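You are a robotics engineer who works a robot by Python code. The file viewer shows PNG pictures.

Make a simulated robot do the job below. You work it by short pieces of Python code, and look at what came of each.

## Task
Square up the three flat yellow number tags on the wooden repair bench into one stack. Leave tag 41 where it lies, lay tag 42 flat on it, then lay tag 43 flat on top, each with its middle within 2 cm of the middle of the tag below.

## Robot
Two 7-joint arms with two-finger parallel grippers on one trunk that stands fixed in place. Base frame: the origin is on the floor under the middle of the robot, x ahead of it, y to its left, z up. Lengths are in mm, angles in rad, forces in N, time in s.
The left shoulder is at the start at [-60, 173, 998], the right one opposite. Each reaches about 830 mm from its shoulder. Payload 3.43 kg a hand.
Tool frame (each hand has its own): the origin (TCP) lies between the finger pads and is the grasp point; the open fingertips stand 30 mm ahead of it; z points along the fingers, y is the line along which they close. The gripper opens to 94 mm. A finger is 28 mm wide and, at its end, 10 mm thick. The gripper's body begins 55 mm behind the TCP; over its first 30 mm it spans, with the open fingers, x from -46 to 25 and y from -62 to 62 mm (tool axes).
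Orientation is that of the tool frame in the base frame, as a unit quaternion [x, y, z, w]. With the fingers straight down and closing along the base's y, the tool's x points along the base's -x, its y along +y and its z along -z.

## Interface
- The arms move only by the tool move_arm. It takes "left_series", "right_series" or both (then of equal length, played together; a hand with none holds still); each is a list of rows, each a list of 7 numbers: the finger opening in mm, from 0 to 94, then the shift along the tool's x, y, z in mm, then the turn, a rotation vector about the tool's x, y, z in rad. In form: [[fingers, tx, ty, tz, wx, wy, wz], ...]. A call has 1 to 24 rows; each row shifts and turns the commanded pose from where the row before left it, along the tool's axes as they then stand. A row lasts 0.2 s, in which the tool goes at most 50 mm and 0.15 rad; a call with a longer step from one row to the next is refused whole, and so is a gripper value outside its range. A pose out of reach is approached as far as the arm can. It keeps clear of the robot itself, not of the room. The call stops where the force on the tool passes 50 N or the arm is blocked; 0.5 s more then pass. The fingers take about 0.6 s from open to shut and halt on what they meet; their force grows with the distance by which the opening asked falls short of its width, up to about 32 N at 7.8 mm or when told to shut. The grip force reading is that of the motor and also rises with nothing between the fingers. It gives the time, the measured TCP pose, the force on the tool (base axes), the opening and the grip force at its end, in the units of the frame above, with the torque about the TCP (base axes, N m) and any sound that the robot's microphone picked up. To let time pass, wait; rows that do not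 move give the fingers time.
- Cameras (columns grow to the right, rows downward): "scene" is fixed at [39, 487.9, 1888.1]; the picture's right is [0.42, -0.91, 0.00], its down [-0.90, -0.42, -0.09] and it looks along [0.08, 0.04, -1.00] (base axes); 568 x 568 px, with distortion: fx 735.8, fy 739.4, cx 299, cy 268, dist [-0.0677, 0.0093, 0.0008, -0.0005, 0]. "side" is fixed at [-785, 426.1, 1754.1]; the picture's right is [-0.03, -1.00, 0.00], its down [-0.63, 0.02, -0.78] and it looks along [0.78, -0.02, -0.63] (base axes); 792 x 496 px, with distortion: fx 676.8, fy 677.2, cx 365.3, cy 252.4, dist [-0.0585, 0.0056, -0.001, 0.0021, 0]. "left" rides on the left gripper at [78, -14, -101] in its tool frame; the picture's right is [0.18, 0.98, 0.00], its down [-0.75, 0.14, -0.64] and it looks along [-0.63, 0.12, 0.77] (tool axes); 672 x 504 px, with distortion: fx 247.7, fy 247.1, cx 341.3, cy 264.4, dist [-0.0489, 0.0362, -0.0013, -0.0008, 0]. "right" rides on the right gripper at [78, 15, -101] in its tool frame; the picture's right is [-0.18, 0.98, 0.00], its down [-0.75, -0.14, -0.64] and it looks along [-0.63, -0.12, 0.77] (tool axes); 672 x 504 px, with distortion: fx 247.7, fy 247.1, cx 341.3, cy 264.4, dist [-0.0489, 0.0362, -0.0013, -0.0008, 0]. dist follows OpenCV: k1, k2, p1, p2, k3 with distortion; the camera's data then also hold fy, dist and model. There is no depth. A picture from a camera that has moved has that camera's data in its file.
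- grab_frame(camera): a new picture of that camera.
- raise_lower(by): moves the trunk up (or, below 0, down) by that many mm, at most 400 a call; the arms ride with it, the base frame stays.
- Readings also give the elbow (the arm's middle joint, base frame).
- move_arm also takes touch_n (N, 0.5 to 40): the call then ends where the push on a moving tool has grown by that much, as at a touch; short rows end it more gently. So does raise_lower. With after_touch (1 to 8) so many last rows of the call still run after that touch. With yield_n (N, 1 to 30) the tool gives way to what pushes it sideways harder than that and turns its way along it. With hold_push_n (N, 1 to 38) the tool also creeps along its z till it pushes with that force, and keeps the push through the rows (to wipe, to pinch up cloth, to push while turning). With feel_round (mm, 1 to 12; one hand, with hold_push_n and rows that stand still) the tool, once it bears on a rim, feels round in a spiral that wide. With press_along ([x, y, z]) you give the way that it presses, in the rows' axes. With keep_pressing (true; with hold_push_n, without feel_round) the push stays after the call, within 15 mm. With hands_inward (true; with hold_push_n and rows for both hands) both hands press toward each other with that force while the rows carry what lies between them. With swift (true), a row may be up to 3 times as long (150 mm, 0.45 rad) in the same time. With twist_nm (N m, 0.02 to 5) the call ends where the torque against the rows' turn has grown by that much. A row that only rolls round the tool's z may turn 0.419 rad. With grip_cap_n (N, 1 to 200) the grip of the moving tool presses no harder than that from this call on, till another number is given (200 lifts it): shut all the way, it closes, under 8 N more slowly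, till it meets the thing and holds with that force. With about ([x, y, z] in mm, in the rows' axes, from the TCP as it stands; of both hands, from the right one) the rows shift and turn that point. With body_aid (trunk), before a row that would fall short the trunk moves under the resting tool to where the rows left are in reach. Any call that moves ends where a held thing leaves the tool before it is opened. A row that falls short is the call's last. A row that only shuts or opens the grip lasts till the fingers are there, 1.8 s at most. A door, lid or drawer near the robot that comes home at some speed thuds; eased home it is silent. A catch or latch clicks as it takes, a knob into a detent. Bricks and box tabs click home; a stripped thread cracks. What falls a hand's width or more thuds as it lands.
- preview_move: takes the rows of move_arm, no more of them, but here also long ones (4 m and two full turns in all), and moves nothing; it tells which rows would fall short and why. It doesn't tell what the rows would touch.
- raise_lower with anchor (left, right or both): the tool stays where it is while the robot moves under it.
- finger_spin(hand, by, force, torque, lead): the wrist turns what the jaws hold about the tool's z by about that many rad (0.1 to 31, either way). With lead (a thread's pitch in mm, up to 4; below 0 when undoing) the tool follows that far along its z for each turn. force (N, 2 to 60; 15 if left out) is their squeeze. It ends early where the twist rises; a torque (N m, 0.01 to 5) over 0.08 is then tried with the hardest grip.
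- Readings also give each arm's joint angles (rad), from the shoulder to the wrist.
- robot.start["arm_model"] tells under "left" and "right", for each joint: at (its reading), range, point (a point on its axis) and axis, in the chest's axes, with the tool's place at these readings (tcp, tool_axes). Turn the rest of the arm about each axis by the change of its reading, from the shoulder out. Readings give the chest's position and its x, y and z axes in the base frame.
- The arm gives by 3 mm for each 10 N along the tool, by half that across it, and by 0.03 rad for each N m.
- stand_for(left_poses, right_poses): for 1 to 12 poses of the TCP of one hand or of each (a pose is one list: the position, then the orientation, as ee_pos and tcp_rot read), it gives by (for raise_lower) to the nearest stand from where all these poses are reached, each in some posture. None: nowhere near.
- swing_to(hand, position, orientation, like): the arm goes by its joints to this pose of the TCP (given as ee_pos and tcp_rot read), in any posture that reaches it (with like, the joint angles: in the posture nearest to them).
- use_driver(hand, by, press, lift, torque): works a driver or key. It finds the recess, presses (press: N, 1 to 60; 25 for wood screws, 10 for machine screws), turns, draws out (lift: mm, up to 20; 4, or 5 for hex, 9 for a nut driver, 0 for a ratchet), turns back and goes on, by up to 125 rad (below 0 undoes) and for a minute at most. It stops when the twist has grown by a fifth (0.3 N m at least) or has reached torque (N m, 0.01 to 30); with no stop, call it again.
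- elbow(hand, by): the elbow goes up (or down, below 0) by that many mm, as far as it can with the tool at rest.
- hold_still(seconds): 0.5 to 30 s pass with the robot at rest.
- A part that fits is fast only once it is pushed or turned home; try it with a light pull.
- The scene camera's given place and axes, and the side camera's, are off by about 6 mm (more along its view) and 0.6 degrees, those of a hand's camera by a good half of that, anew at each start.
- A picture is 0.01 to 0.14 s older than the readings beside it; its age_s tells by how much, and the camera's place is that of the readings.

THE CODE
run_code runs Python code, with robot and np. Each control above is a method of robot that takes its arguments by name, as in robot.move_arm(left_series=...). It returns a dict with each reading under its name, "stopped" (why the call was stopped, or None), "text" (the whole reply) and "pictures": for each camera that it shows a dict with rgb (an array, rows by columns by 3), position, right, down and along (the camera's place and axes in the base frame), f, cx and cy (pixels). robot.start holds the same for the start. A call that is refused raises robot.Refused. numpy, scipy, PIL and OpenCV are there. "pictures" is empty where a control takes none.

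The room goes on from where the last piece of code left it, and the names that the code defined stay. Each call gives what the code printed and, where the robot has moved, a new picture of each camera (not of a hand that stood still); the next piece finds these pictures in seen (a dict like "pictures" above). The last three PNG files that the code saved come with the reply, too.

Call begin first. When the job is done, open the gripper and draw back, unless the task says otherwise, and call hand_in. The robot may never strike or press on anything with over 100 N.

Request:
begin()

```text
The code runs in /workdir/runs/start0.
time_s: 0.0
left_ee_pos: [56.9, 526.4, 1086.8]
left_tcp_rot: [-0.001, 1.0, 0.0, 0.0]
left_wrist_force: [-0.3, 0.0, 0.2]
left_wrist_torque: [-0.01, 0.0, 0.01]
left_finger_gap: 93.8
left_gripper_force: 0.0
left_joint angles: [0.901, -0.272, -0.251, 1.644, -0.07, 1.382, -1.182]
left_elbow: [-52.1, 247.1, 1311.6]
right_ee_pos: [296.1, 21.9, 1106.4]
right_tcp_rot: [0.0, 1.0, 0.0, 0.0]
right_wrist_force: [-0.1, -0.2, -1.0]
right_wrist_torque: [0.01, -0.01, 0.01]
right_finger_gap: 94.0
right_gripper_force: 0.1
right_joint angles: [-0.691, 0.323, 0.129, 1.438, -0.387, 1.543, 0.834]
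right_elbow: [87.4, -188.5, 1284.5]
trunk travel left (down, up): [-275.0, 60.0]
chest position: [-89.8, 0.3, 1002.1]
chest axes: [[0.9891, -0.0002, -0.1472], [0.0002, 1.0, 0.0], [0.1472, 0.0, 0.9891]]
at 0 s; pictures: scene, right, left, side
```

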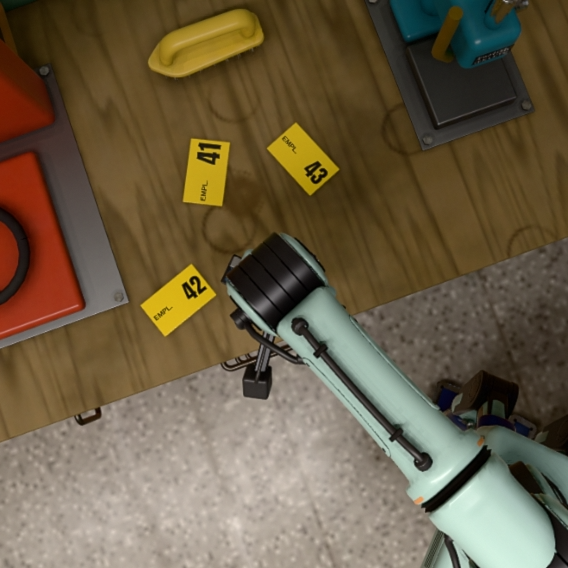

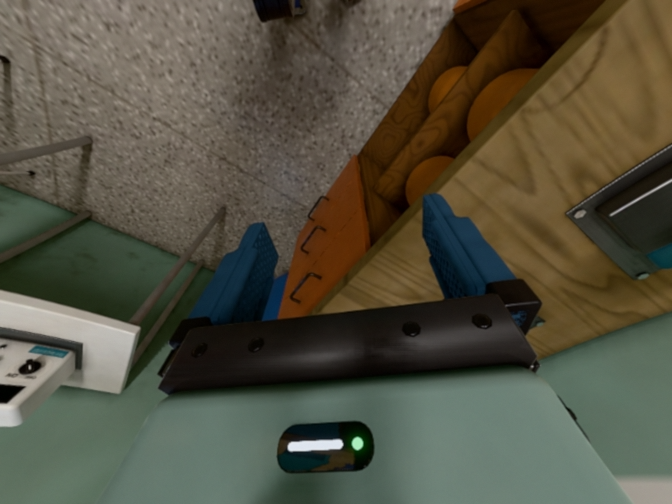

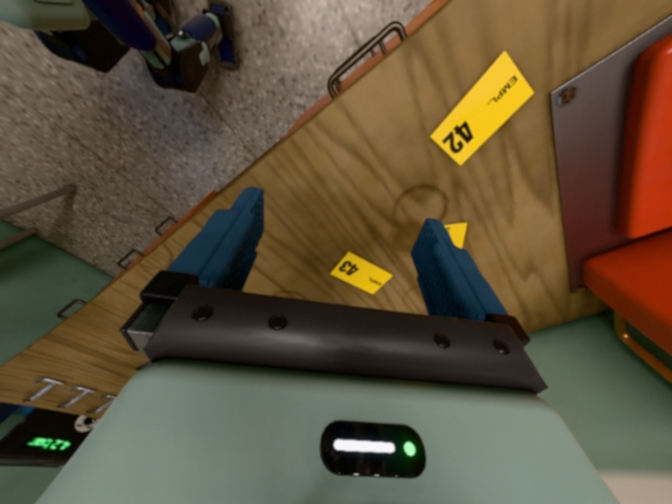

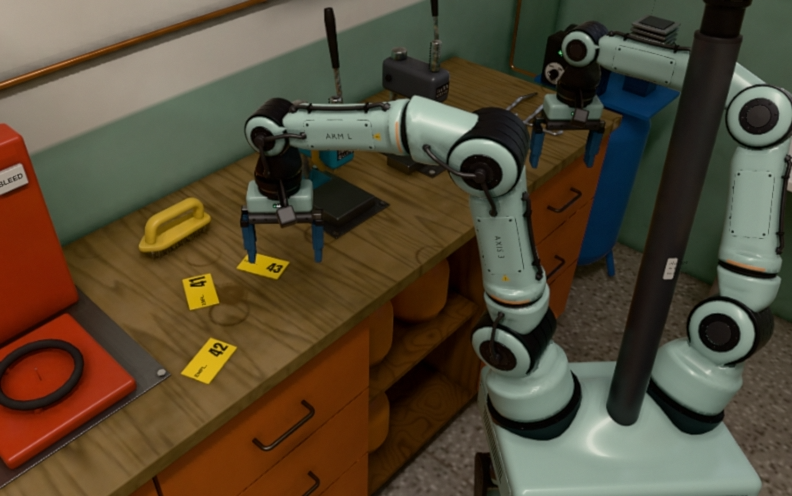

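```python
import cv2, numpy as np
from PIL import Image
S=robot.start
print(S.keys())
for k,p in S['pictures'].items():
    print(k,{a:(b if a!='rgb' else b.shape) for a,b in p.items()})
print(S['arm_model'])
def save(name,img,scale=1,box=None):
    if box: img=img[box[1]:box[3],box[0]:box[2]]
    im=cv2.resize(img,None,fx=scale,fy=scale,interpolation=cv2.INTER_CUBIC)
    Image.fromarray(im).save(name)
save('a.png',S['pictures']['scene']['rgb'],4,(110,90,370,360))
save('b.png',S['pictures']['side']['rgb'],5,(140,220,340,410))
save('c.png',S['pictures']['left']['rgb'],4,(310,30,570,310))
```

```text
dict_keys(['stopped', 'text', 'time_s', 'left_ee_pos', 'left_tcp_rot', 'left_wrist_force', 'left_wrist_torque', 'left_finger_gap', 'left_gripper_force', 'left_joint angles', 'left_elbow', 'right_ee_pos', 'right_tcp_rot', 'right_wrist_force', 'right_wrist_torque', 'right_finger_gap', 'right_gripper_force', 'right_joint angles', 'right_elbow', 'trunk travel left (down, up)', 'chest position', 'chest axes', 'pictures', 'arm_model'])
scene {'position': array([  39. ,  487.9, 1888.1]), 'right': array([ 0.4205, -0.9073,  0.    ]), 'down': array([-0.904 , -0.4189, -0.0856]), 'along': array([ 0.0777,  0.036 , -0.9963]), 'f': 735.8, 'cx': 299.0, 'cy': 268.0, 'fy': 739.4, 'dist': array([-0.0677,  0.0093,  0.0008, -0.0005,  0.    ]), 'model': 'radial', 'age_s': 0.115, 'rgb': (568, 568, 3)}
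right {'position': array([ 219.5,   36.3, 1208.6]), 'right': array([ 1.849e-01,  9.827e-01, -2.000e-04]), 'down': array([ 0.7529, -0.1415,  0.6428]), 'along': array([ 0.6317, -0.119 , -0.766 ]), 'f': 247.7, 'cx': 341.3, 'cy': 264.4, 'fy': 247.1, 'dist': array([-0.0489,  0.0362, -0.0013, -0.0008,  0.    ]), 'model': 'radial', 'age_s': 0.123, 'rgb': (504, 672, 3)}
left {'position': array([ -18.9,  510.3, 1188.1]), 'right': array([-1.836e-01,  9.830e-01, -6.000e-04]), 'down': array([0.7538, 0.1411, 0.6419]), 'along': array([ 0.631 ,  0.1175, -0.7668]), 'f': 247.7, 'cx': 341.3, 'cy': 264.4, 'fy': 247.1, 'dist': array([-0.0489,  0.0362, -0.0013, -0.0008,  0.    ]), 'model': 'radial', 'age_s': 0.109, 'rgb': (504, 672, 3)}
side {'position': array([-785. ,  426.1, 1754.1]), 'right': array([-0.031 , -0.9995,  0.    ]), 'down': array([-0.6287,  0.0195, -0.7774]), 'along': array([ 0.777 , -0.0241, -0.629 ]), 'f': 676.8, 'cx': 365.3, 'cy': 252.4, 'fy': 677.2, 'dist': array([-0.0585,  0.0056, -0.001 ,  0.0021,  0.    ]), 'model': 'radial', 'age_s': 0.107, 'rgb': (496, 792, 3)}
{'left': {'at': [0.89972, -0.27297, -0.25168, 1.64462, -0.07069, 1.38265, -1.18159], 'range': [[-2.25147, 2.25147], [-1.46608, 2.05949], [-2.56563, 2.56563], [0.03491, 2.56563], [-2.86234, 2.86234], [-2.00713, 2.00713], [-3.00197, 3.00197]], 'point': [[30.0, 119.2, -148.5], [30.0, 173.4, 0.0], [13.8, 186.2, 94.5], [-10.4, 248.6, 312.9], [22.4, 342.3, 335.0], [102.6, 526.2, 308.6], [112.9, 526.2, 239.4]], 'axis': [[0.0, 0.3429, 0.9394], [-0.7832, 0.5841, -0.2132], [0.1677, -0.1318, -0.977], [-0.9076, 0.3663, -0.2052], [-0.3963, -0.9089, 0.13], [-0.9151, 0.3795, -0.1362], [-0.1473, -0.0001, 0.9891]], 'slides': [False, False, False, False, False, False, False], 'tcp': [132.8, 526.2, 105.9], 'tool_axes': [[-0.9891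, 0.0, -0.1473], [0.0, 1.0, 0.0001], [0.1473, 0.0001, -0.9891]]}, 'right': {'at': [-0.6915, 0.32271, 0.12933, 1.43798, -0.38729, 1.54339, 0.83374], 'range': [[-2.25147, 2.25147], [-1.46608, 2.05949], [-2.56563, 2.56563], [0.03491, 2.56563], [-2.86234, 2.86234], [-2.00713, 2.00713], [-3.00197, 3.00197]], 'point': [[30.0, -119.2, -148.5], [30.0, -173.4, 0.0], [53.6, -186.5, 92.9], [131.6, -189.9, 307.6], [200.8, -127.8, 348.5], [336.2, 22.0, 363.1], [346.5, 22.0, 293.8]], 'axis': [[0.0, 0.3429, -0.9394], [-0.6377, 0.7236, 0.2641], [0.2443, -0.1352, 0.9602], [-0.7267, 0.6302, 0.2736], [0.6688, 0.74, 0.072], [-0.7322, 0.6724, -0.109], [0.1473, 0.0001, -0.9891]], 'slides': [False, False, False, False, False, False, False], 'tcp': [366.4, 22.0, 160.3], 'tool_axes': [[-0.9891, 0.0003, -0.1473], [0.0003, 1.0, 0.0001], [0.1473, 0.0001, -0.9891]]}}
at 0 s; pictures: a.png, b.png, c.png
```

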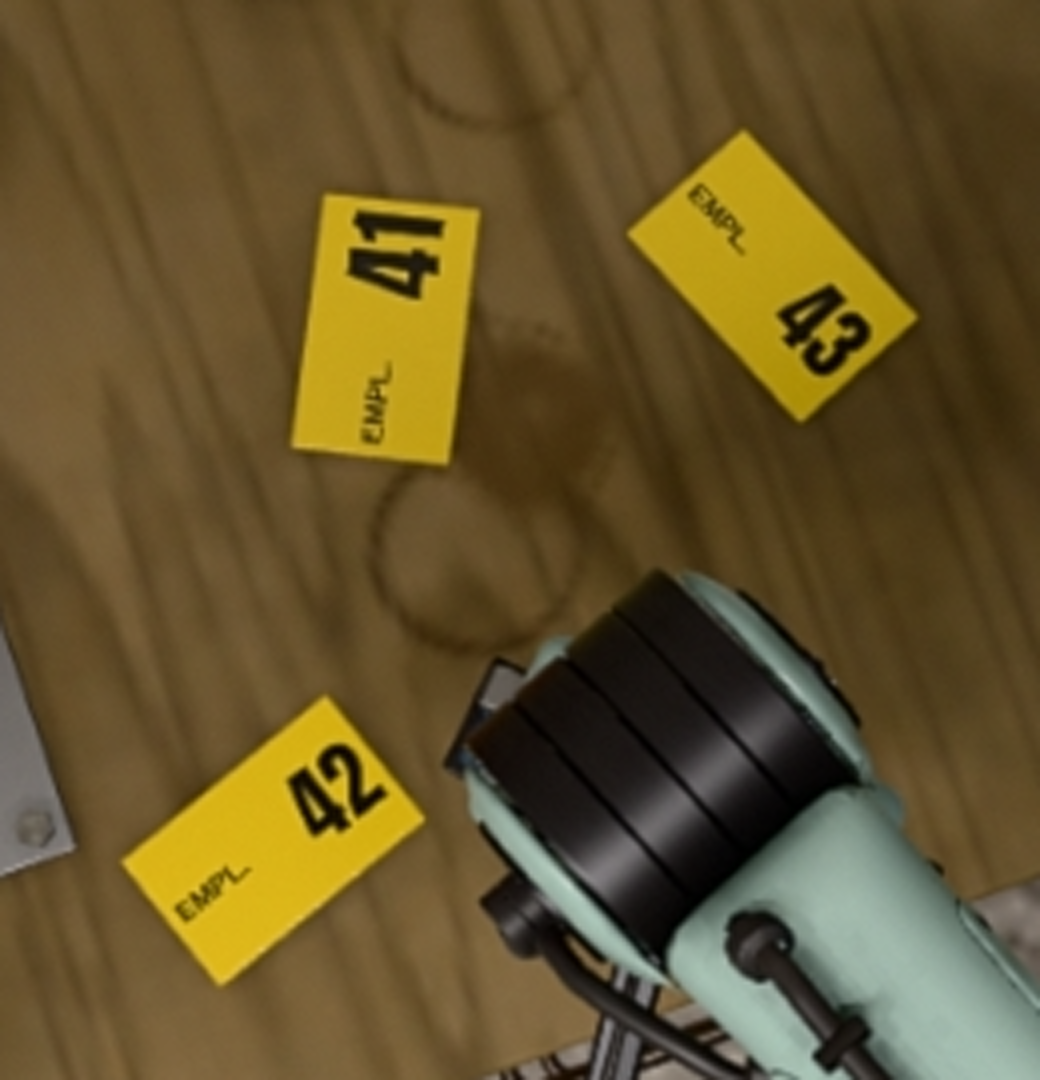

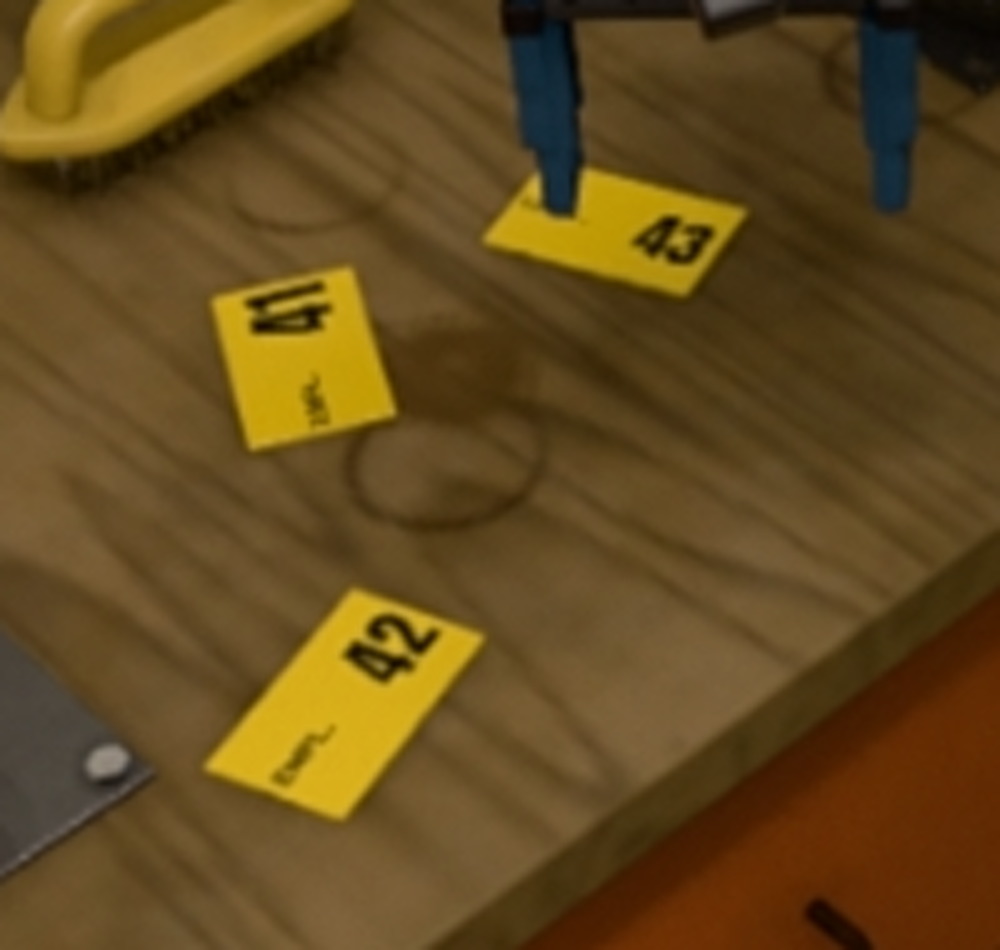

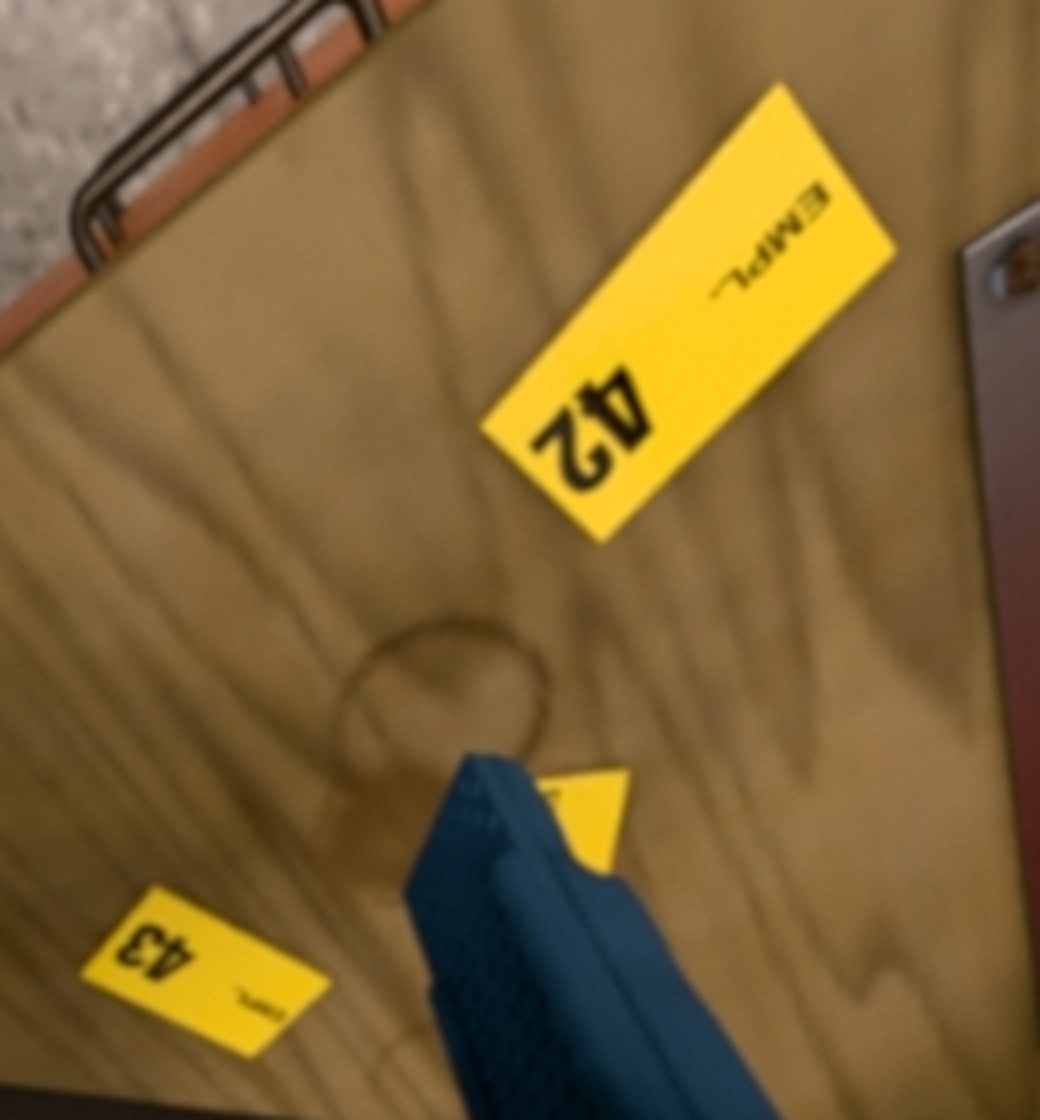

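```python
from scipy.spatial.transform import Rotation as Rot
np.set_printoptions(precision=1,suppress=True,linewidth=150)
def KM(p): return np.array([[p['f'],0,p['cx']],[0,p.get('fy',p['f']),p['cy']],[0,0,1.]])
def camR(p): return np.array([p['right'],p['down'],p['along']],float)
def ray(p,uv):
    n=cv2.undistortPointsIter(np.array(uv,float).reshape(-1,1,2),KM(p),np.array(p['dist'],float),None,None,(3,100,1e-9)).reshape(-1,2)
    d=np.c_[n,np.ones(len(n))]@camR(p)
    return d/np.linalg.norm(d,axis=1)[:,None]
def onz(p,uv,z):
    d=ray(p,uv); o=np.array(p['position'],float)
    return o+d*((z-o[2])/d[:,2])[:,None]
def proj(p,X):
    X=np.array(X,float).reshape(-1,3); c=(X-p['position'])@camR(p).T
    return cv2.projectPoints(c,np.zeros(3),np.zeros(3),KM(p),np.array(p['dist'],float))[0].reshape(-1,2)
def tri(obs):
    A=np.zeros((3,3));b=np.zeros(3)
    for p,uv in obs:
        d=ray(p,uv)[0];M=np.eye(3)-np.outer(d,d);A+=M;b+=M@p['position']
    X=np.linalg.solve(A,b)
    return X,[np.linalg.norm(proj(p,X)[0]-uv) for p,uv in obs]
P0=S['pictures']
sc=lambda x,y:np.array([110+(x+.5)/4-.5,90+(y+.5)/4-.5])
sd=lambda x,y:np.array([140+(x+.5)/5-.5,220+(y+.5)/5-.5])
lf=lambda x,y:np.array([310+(x+.5)/4-.5,30+(y+.5)/4-.5])
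C={'42':[(sc(328,694),sd(353,587),lf(602,546)),(sc(426,819),sd(487,635),lf(480,427)),(sc(222,987),sd(343,822),lf(780,80)),(sc(121,861),sd(203,768),lf(899,250))],
'43':[(sc(745,128),None,lf(252,1059)),(sc(919,316),sd(750,210),lf(78,972)),(sc(803,423),sd(686,298),lf(156,884)),(sc(626,234),sd(482,241),lf(333,983))],
'41':[(sc(324,193),sd(210,298),None),(sc(481,209),sd(352,265),None),(sc(448,465),sd(397,416),None),(sc(291,448),sd(251,451),lf(631,768))]}
for k,v in C.items():
    Xs=[]
    for t in v:
        X,e=tri([(P0[c],u) for c,u in zip(['scene','side','left'],t) if u is not None]);Xs.append(X);print(k,X,np.round(e,1))
    Xs=np.array(Xs);print('  c',Xs.mean(0),[round(np.linalg.norm(Xs[i]-Xs[(i+1)%4]),1) for i in range(4)])
```

```text
42 [ 56.4 668.5 885.4] [6.9 3.9 4.7]
42 [ 32.2 618.8 885.7] [6.3 3.6 4.9]
42 [-48.8 657.3 884.7] [6.3 3.9 6.8]
42 [-25.2 707.5 884.7] [6.5 4.2 6.3]
  c [  3.7 663.  885.2] [np.float64(55.3), np.float64(89.7), np.float64(55.4), np.float64(90.4)]
43 [301.3 621.7 874.6] [4.8 3.7]
43 [265.  539.7 878.7] [6.1 3.9 3.5]
43 [212.8 561.7 878.8] [7.  3.9 3.9]
43 [247.  645.3 881.7] [6.9 3.7 3.1]
  c [256.5 592.1 878.4] [np.float64(89.8), np.float64(56.6), np.float64(90.4), np.float64(59.6)]
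41 [217.8 746.7 882.8] [6.2 4.5]
41 [235.5 693.8 883.7] [5.9 4.2]
41 [149.6 665.1 882. ] [5.5 4.1]
41 [127.8 717.5 883.1] [6.9 3.7 4.5]
  c [182.7 705.8 882.9] [np.float64(55.9), np.float64(90.6), np.float64(56.8), np.float64(94.6)]
at 0 s; pictures: none, as the robot has not moved
```

```python
last=S
def pose(r=None,h='left'):
    r=r or last
    return np.array(r[h+'_ee_pos'],float),Rot.from_quat(r[h+'_tcp_rot'])
def Rdown(yaw_deg):
    return Rot.from_euler('z',yaw_deg,degrees=True)*Rot.from_quat([0,1,0,0])
def rows_to(p0,R0,p1,R1,g,step=30,astep=0.12,n=None):
    p1=np.array(p1,float)
    rv=(R0.inv()*R1).as_rotvec()
    n=n or int(max(1,np.ceil(np.linalg.norm(p1-p0)/step),np.ceil(np.linalg.norm(rv)/astep)))
    rows=[];R=R0
    for i in range(n):
        d=R.inv().apply((p1-p0)/n)
        rows.append([float(g),*map(float,d),*map(float,rv/n)])
        R=R*Rot.from_rotvec(rv/n)
    return rows
def rep(r,h='left'):
    p,R=pose(r,h)
    z=R.apply([0,0,1]);x=R.apply([-1,0,0])
    print('t',r['time_s'],'p',p,'yaw %.1f'%np.degrees(np.arctan2(x[1],x[0])),'z',np.round(z,3).tolist(),'F',r[h+'_wrist_force'],'T',r[h+'_wrist_torque'],'gap',r[h+'_finger_gap'],'gf',r[h+'_gripper_force'],'stop',r['stopped'])
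def mv(rows,h='left',**kw):
    global last
    last=robot.move_arm(**{h+'_series':rows},**kw);rep(last,h);return last
def go(p1,R1,g,h='left',step=30,astep=0.12,**kw):
    p0,R0=pose(None,h)
    rows=rows_to(p0,R0,p1,R1,g,step,astep)
    while rows:
        r=mv(rows[:24],h,**kw);rows=rows[24:]
        if r['stopped']:break
    return r
print(onz(P0['scene'],[(0,441),(200,369),(400,298),(567,238)],882))
print(onz(P0['left'],[(450,0),(310,122),(220,192)],882))
print('plate',onz(P0['scene'],[(128,302),(50,64),(0,347)],885))
r=go([4,663,1000],Rdown(-25.4),80)
print(r['text'])
```

```text
[[-267.7  795.2  882. ]
 [ -63.5  588.7  882. ]
 [ 138.4  381.5  882. ]
 [ 312.1  203.6  882. ]]
[[-72.5 594.4 882. ]
 [ 38.9 486.1 882. ]
 [140.8 378.9 882. ]]
plate [[ -23.2  716.8  885. ]
 [ 231.3  966.7  885. ]
 [-153.2  850.6  885. ]]
t 1.9 p [   5.4  663.3 1000.2] yaw -25.7 z [0.002, -0.002, -1.0] F [-0.1, 0.0, 0.0] T [0.03, 0.01, 0.03] gap 80.1 gf 0.1 stop None
time_s: 1.9
left_ee_pos: [5.4, 663.3, 1000.2]
left_tcp_rot: [0.222, 0.975, -0.001, 0.001]
left_wrist_force: [-0.1, 0.0, 0.0]
left_wrist_torque: [0.03, 0.01, 0.03]
left_finger_gap: 80.1
left_gripper_force: 0.1
left_joint angles: [1.049, 0.209, -0.552, 1.304, 0.269, 1.314, -2.07]
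left_elbow: [10.1, 365.9, 1250.9]
right_ee_pos: [296.1, 21.9, 1106.5]
right_tcp_rot: [0.0, 1.0, 0.0, 0.0]
right_wrist_force: [0.0, -0.1, 0.4]
right_wrist_torque: [0.03, 0.0, 0.02]
right_finger_gap: 94.0
right_gripper_force: 0.0
right_joint angles: [-0.691, 0.323, 0.129, 1.438, -0.387, 1.543, 0.834]
right_elbow: [87.4, -188.5, 1284.5]
left joints allow a turn about the tool's z of: [0.873, -5.585]
trunk travel left (down, up): [-275.0, 60.0]
chest position: [-89.7, 0.3, 1002.1]
chest axes: [[0.9891, 0.0, -0.1472], [0.0, 1.0, 0.0], [0.1472, 0.0, 0.9891]]
at 2 s; pictures: scene, left, side
```

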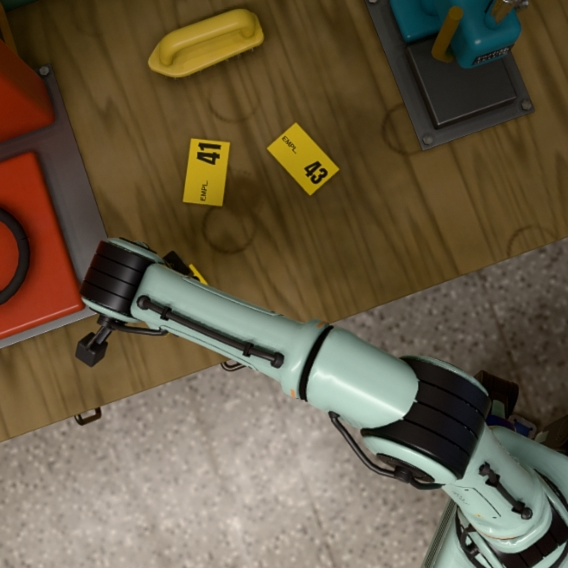

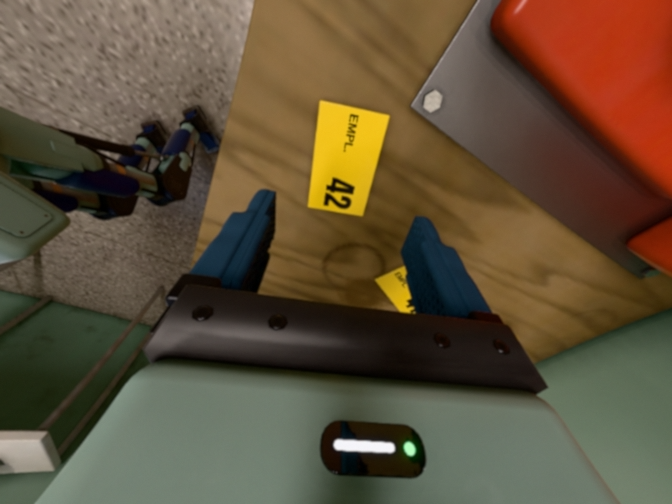

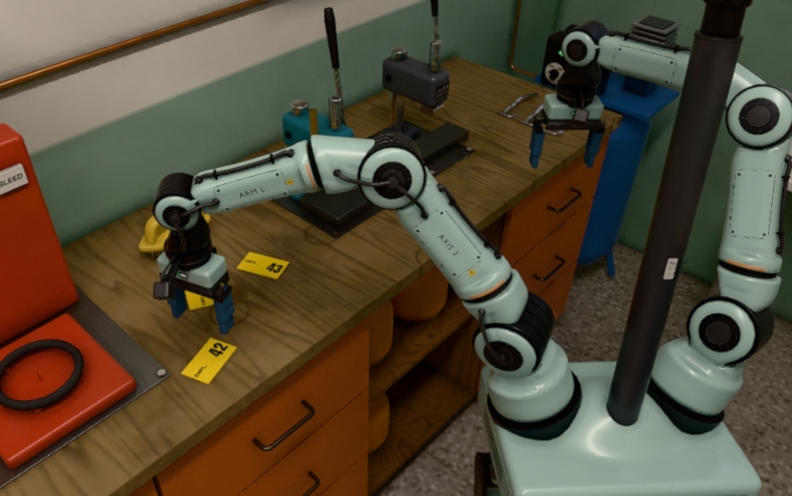

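```python
from scipy import ndimage as ndi
def yel(img):
    f=img.astype(float); return (f[...,0]+f[...,1])/2-f[...,2]
def quad(p,guess,w=3.5,skip=0.12):
    """refine 4 corners: subpixel edges, fitted in undistorted coordinates"""
    Y=yel(p['rgb']); g=np.array(guess,float); c=g.mean(0); K=KM(p);D=np.array(p['dist'],float)
    for it in range(2):
        L=[]
        for i in range(4):
            a,b=g[i],g[(i+1)%4];t=(b-a)/np.linalg.norm(b-a);n=np.array([t[1],-t[0]])
            if n@((a+b)/2-c)<0:n=-n
            pts=[]
            for s in np.linspace(skip,1-skip,40):
                q=a+(b-a)*s;o=np.arange(-w,w+.01,.1)
                v=ndi.map_coordinates(Y,[q[1]+o*n[1],q[0]+o*n[0]],order=1)
                hi=v[:12].max();lo=v[-8:].mean()
                if hi-lo<40 or hi<110: continue
                m=(hi+lo)/2;k=np.where((v[:-1]>=m)&(v[1:]<m))[0]
                if not len(k):continue
                k=k[-1];oo=o[k]+.1*(v[k]-m)/(v[k]-v[k+1]);pts.append(q+oo*n)
            u=cv2.undistortPointsIter(np.array(pts).reshape(-1,1,2),K,D,None,None,(3,100,1e-9)).reshape(-1,2)
            vx,vy,x0,y0=cv2.fitLine((u*p['f']).astype(np.float32),cv2.DIST_HUBER,0.3,.001,.001).ravel()
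            L.append(np.array([vy,-vx,-(vy*x0-vx*y0)/p['f']],float))
        N=np.array([np.cross(L[i-1],L[i]) for i in range(4)]);N/=N[:,2:]
        g=cv2.projectPoints(N,np.zeros(3),np.zeros(3),K,D)[0].reshape(-1,2)
    return g
views=[]
def addview(tag,p,r,guess):
    q=quad(p,guess);views.append((tag,p,pose(r),q));return q
q=addview('42',P0['left'],S,[t[2] for t in C['42']]);print(q)
q=addview('43',P0['left'],S,[t[2] for t in C['43']]);print(q)
p=seen['left']
q=addview('42',p,last,[(363,216),(307,207),(320,100),(390,115)]);print(q)
for i in range(4):print(tri([(v[1],v[3][i]) for v in views if v[0]=='42']))
print(onz(p,q,882))
r=go([4,663,945],Rdown(-25.4),80,step=20)
save('a.png',r['pictures']['left']['rgb'],4,(230,50,470,290))
```

```text
[[459.6 165.7]
 [429.3 136.1]
 [504.5  49.4]
 [533.9  92.3]]
[[372.5 294. ]
 [329.  273.3]
 [348.  250.7]
 [392.8 274.7]]
[[362.2 216. ]
 [307.3 206.6]
 [319.3  99.7]
 [389.6 114.9]]
(array([ 52.6, 671.9, 879.3]), [np.float64(0.19066725034865764), np.float64(0.25830464525610886)])
(array([ 28.7, 621.9, 878.5]), [np.float64(0.3237136726989616), np.float64(0.39607567526775816)])
(array([-53.1, 661.3, 878.4]), [np.float64(0.7688167366735097), np.float64(0.8441359525717851)])
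(array([-29.2, 711.3, 879. ]), [np.float64(0.37417509399269905), np.float64(0.49190063312781035)])
[[ 51.4 672.1 882. ]
 [ 27.5 623.  882. ]
 [-52.9 661.8 882. ]
 [-29.5 711.1 882. ]]
t 3.0 p [  4.3 662.8 945.3] yaw -25.2 z [-0.003, 0.005, -1.0] F [-0.5, 0.0, -0.4] T [0.02, -0.01, 0.01] gap 80.1 gf 0.0 stop None
Traceback (most recent call last):
  File "code4", line 38, in <module>
    save('a.png',r['pictures']['left']['rgb'],4,(230,50,470,290))
                 ~~~~~~~~~~~~~^^^^^^^^
KeyError: 'left'
at 3 s; pictures: scene, left, side
```

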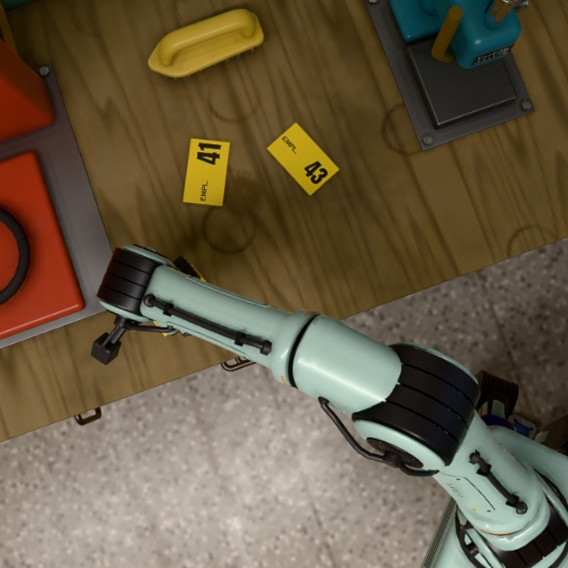

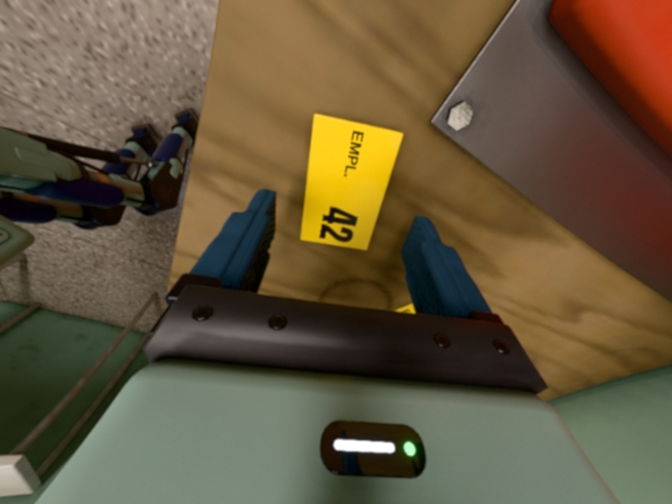

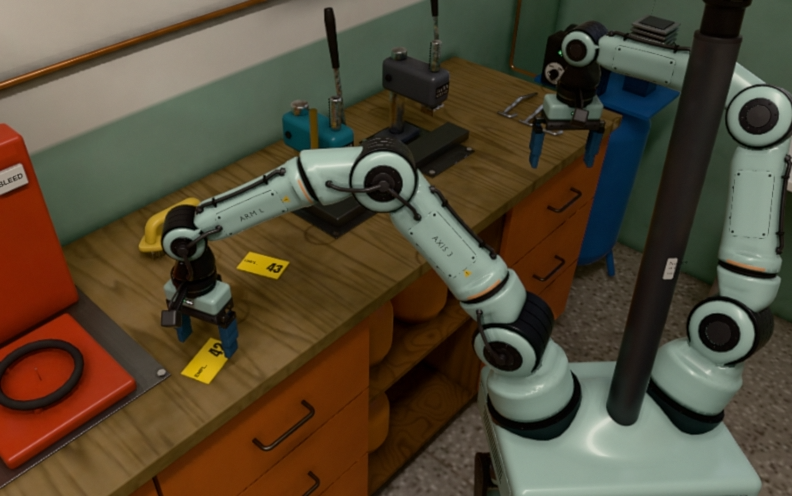

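```python
def grab(c='left'):
    r=robot.grab_frame(camera=c)
    return r['pictures'][c],r
def corners(c,yaw,z,L=90,W=55):
    u=np.array([np.cos(np.radians(yaw)),np.sin(np.radians(yaw)),0]);v=np.array([-u[1],u[0],0]);c=np.array([c[0],c[1],z])
    return np.array([c+u*L/2+v*W/2,c+u*L/2-v*W/2,c-u*L/2-v*W/2,c-u*L/2+v*W/2])
p=seen['left']
T={'42':([-0.3,666.6],-25.6),'41':([179,709],18.2)}
q=addview('42',p,last,proj(p,corners(*T['42'],879)));print(q,onz(p,q,879))
save('a.png',p['rgb'],5,(260,90,450,280))
r=go([30,640,1010],Rdown(18),94)
p,rr=grab();print(rr.keys())
print(onz(p,quad(p,proj(p,corners(*T['42'],879))),879))
V1=(p,r)
r=go([170,670,1010],Rdown(18),94)
p,rr=grab();V2=(p,r)
save('b.png',V1[0]['rgb'],1.5)
```

```text
[[366.1 249.9]
 [299.9 239.1]
 [313.5 112.7]
 [403.4 132.3]] [[ 54.2 671.4 879. ]
 [ 29.9 621.5 879. ]
 [-52.  660.8 879. ]
 [-28.2 710.8 879. ]]
t 5.0 p [  29.7  638.  1010.3] yaw 18.1 z [0.005, -0.007, -1.0] F [0.6, 0.6, 0.2] T [0.02, 0.01, 0.0] gap 93.9 gf 0.1 stop None
dict_keys(['stopped', 'text', 'taken', 'pictures'])
[[ 52.9 672.  879. ]
 [ 28.6 621.3 879. ]
 [-53.9 661.  879. ]
 [-30.  711.4 879. ]]
t 6.6 p [ 167.8  672.7 1011.7] yaw 17.9 z [-0.004, -0.001, -1.0] F [0.0, 0.1, 0.4] T [0.04, -0.01, -0.02] gap 93.9 gf 0.1 stop None
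at 7 s; pictures: scene, left, side, a.png, b.png
```

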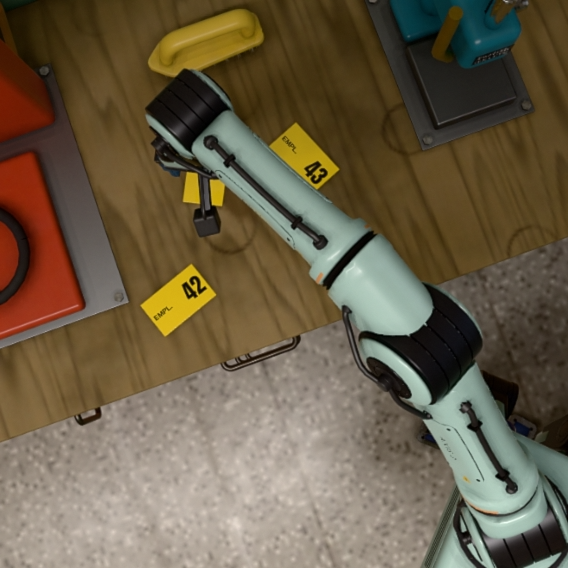

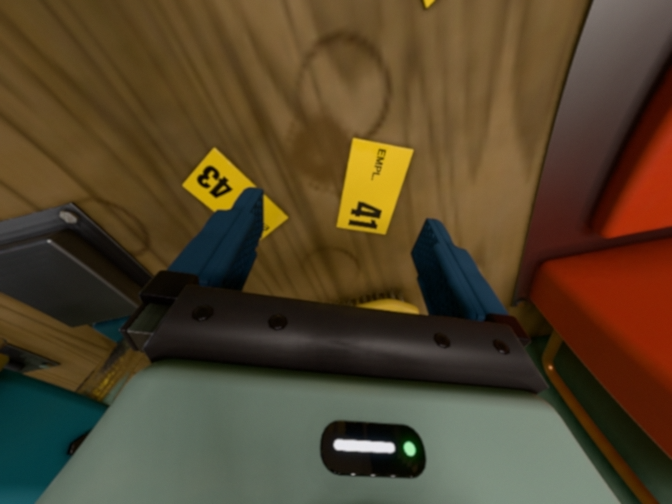

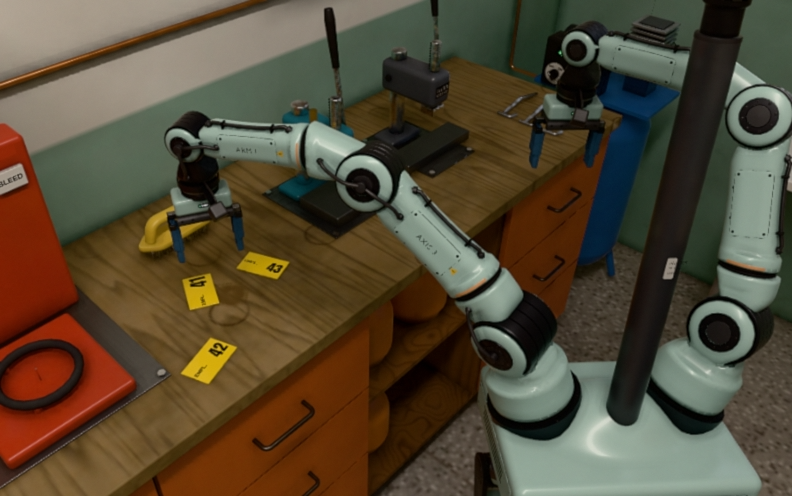

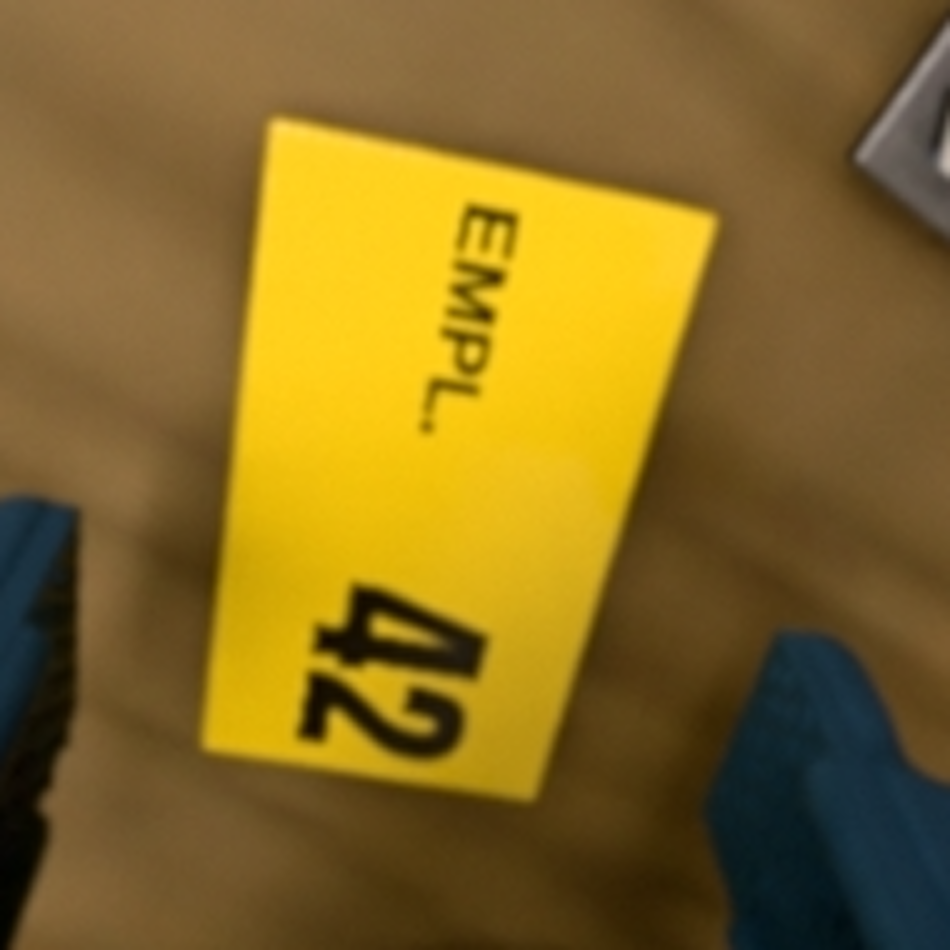

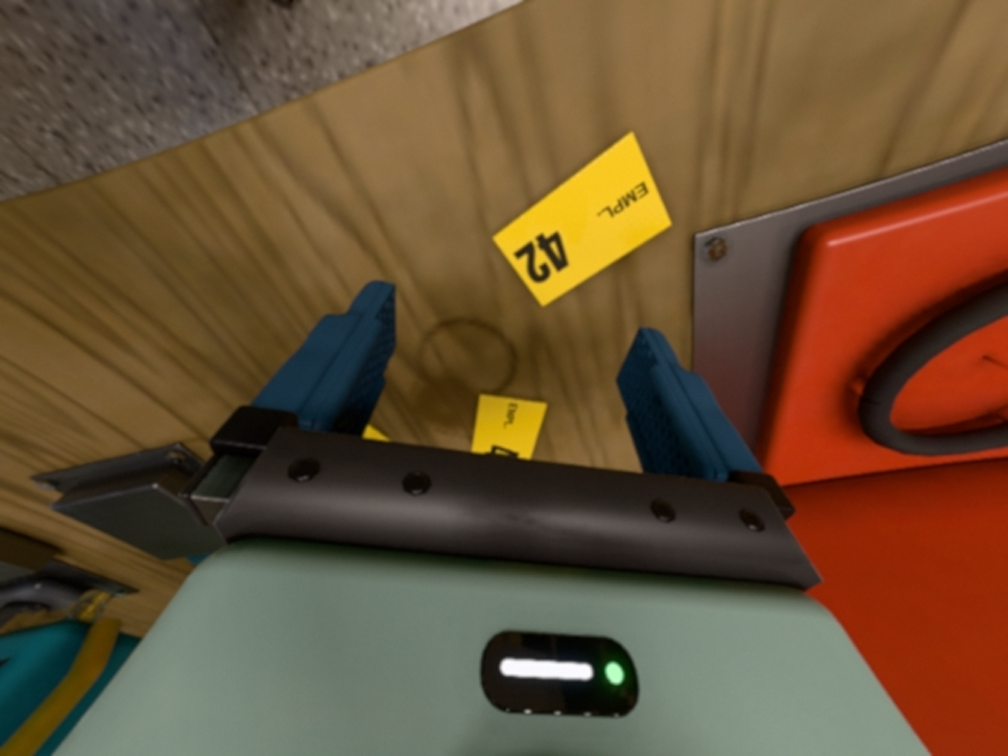

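```python
T['43']=([254,595],67)
def look(tags,r):
    p,_=grab()
    for t in tags:
        try:
            q=addview(t,p,r,proj(p,corners(*T[t],879)));X=onz(p,q,879);print(t,X.mean(0),np.round([np.linalg.norm(X[i]-X[(i+1)%4]) for i in range(4)],1))
        except Exception as e: print(t,'fail',e)
    return p
views=[v for v in views if v[0]!='43']
addview('42',V1[0],V1[1],proj(V1[0],corners(*T['42'],879)))
X=onz(V2[0],[(386,235),(336,227),(353,138),(414,149)],879);print(X,X.mean(0))
T['41']=(X.mean(0)[:2],18.2)
look(['41'],last)
r=go([180,709,950],Rdown(18),94,step=20);p1=look(['41'],r)
r=go([252,595,1000],Rdown(67),94);p2,_=grab();V3=(p2,r)
save('a.png',p1['rgb'],4,(240,70,460,290))
```

```text
[[209.8 751.3 879. ]
 [227.4 697.1 879. ]
 [140.7 668.1 879. ]
 [122.3 720.5 879. ]] [175.1 709.3 879. ]
41 [175.1 708.5 879. ] [55.7 91.6 55.8 91.7]
t 8.1 p [183.5 709.6 948.6] yaw 17.9 z [-0.002, -0.0, -1.0] F [0.4, -0.6, 0.0] T [0.02, 0.03, -0.02] gap 93.9 gf 0.1 stop None
41 [175.2 710.  879. ] [55.8 91.6 55.9 91.9]
t 10.3 p [249.9 594.  998.9] yaw 67.2 z [0.003, 0.007, -1.0] F [0.1, -0.4, -0.5] T [-0.03, -0.05, 0.01] gap 93.9 gf 0.2 stop None
at 10 s; pictures: scene, left, side, a.png
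```

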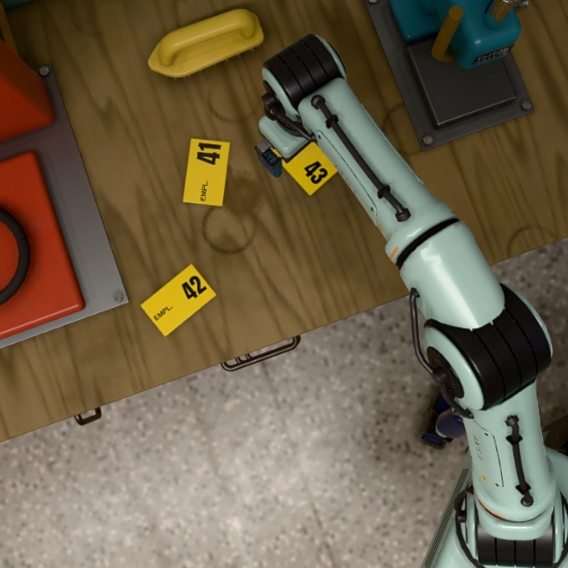

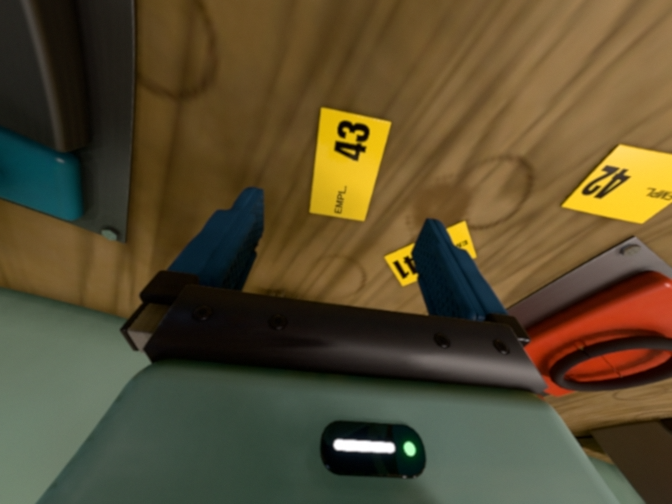

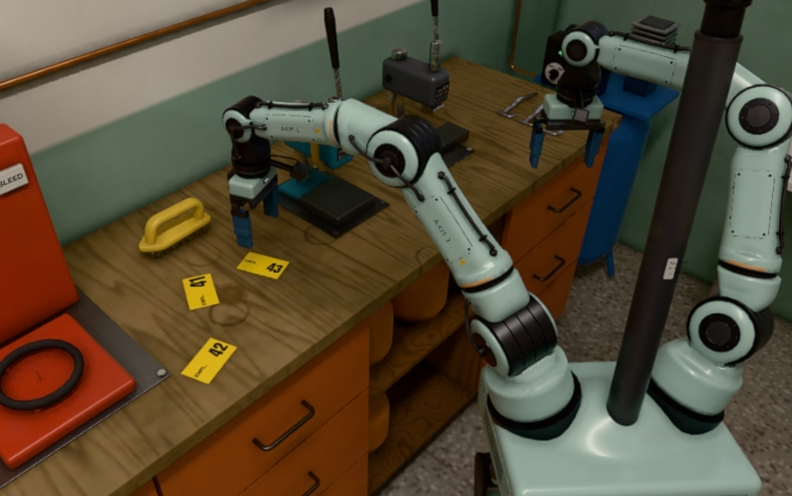

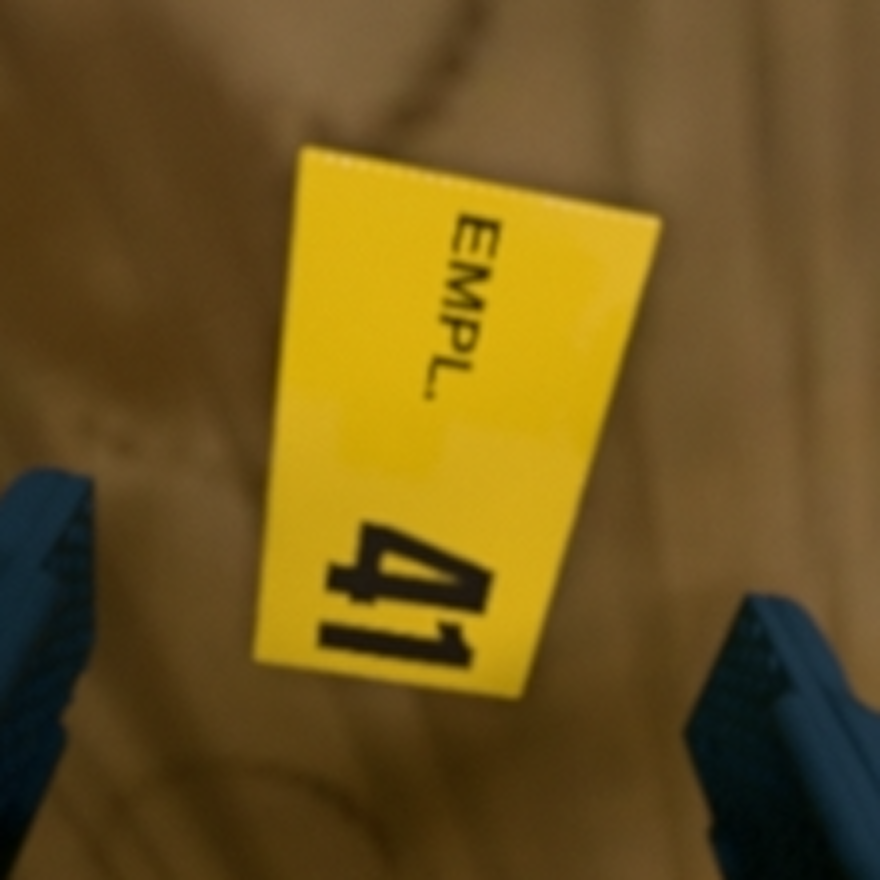

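```python
X=onz(V3[0],[(365,221),(309,212),(321,107),(391,121)],879);print(X,X.mean(0))
T['43']=(X.mean(0)[:2],67)
look(['43'],last)
r=go([252,592,950],Rdown(67),94,step=20);p1=look(['43'],r)
r=go([215,655,1010],Rdown(140),94);p2=look(['43','41'],r)
save('a.png',p1['rgb'],4,(240,70,460,290))
```

```text
[[236.9 647.6 879. ]
 [289.4 625.8 879. ]
 [254.3 541.8 879. ]
 [203.  562.5 879. ]] [245.9 594.4 879. ]
43 [246.3 594.3 879. ] [55.8 91.3 55.7 90.9]
t 11.4 p [251.1 592.2 949.3] yaw 67.0 z [-0.001, -0.006, -1.0] F [-0.9, 0.5, -0.7] T [0.04, 0.02, -0.02] gap 93.9 gf 0.0 stop None
43 [247.1 594.3 879. ] [56.3 92.4 56.2 92. ]
t 14.2 p [ 214.9  652.8 1011.4] yaw 139.9 z [-0.002, 0.001, -1.0] F [-0.7, -0.8, 0.3] T [0.01, 0.04, -0.01] gap 93.9 gf 0.1 stop None
43 fail OpenCV(4.12.0) /io/opencv/modules/calib3d/src/undistort.dispatch.cpp:347: error: (-215:Assertion failed) CV_IS_MAT(_src) && CV_IS_MAT(_dst) && (_src->rows == 1 || _src->cols == 1) && (_dst->rows == 1 || _dst->cols == 1) && _src->cols + _src->rows - 1 == _dst->rows + _dst->cols - 1 && (CV_MAT_TYPE(_src->type) == CV_32FC2 || CV_MAT_TYPE(_src->type) == CV_64FC2) && (CV_MAT_TYPE(_dst->type) == CV_32FC2 || CV_MAT_TYPE(_dst->type) == CV_64FC2) in function 'cvUndistortPointsInternal'

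41 [174.1 706.9 879. ] [55.6 91.5 55.8 91.2]
at 14 s; pictures: scene, left, side, a.png
```

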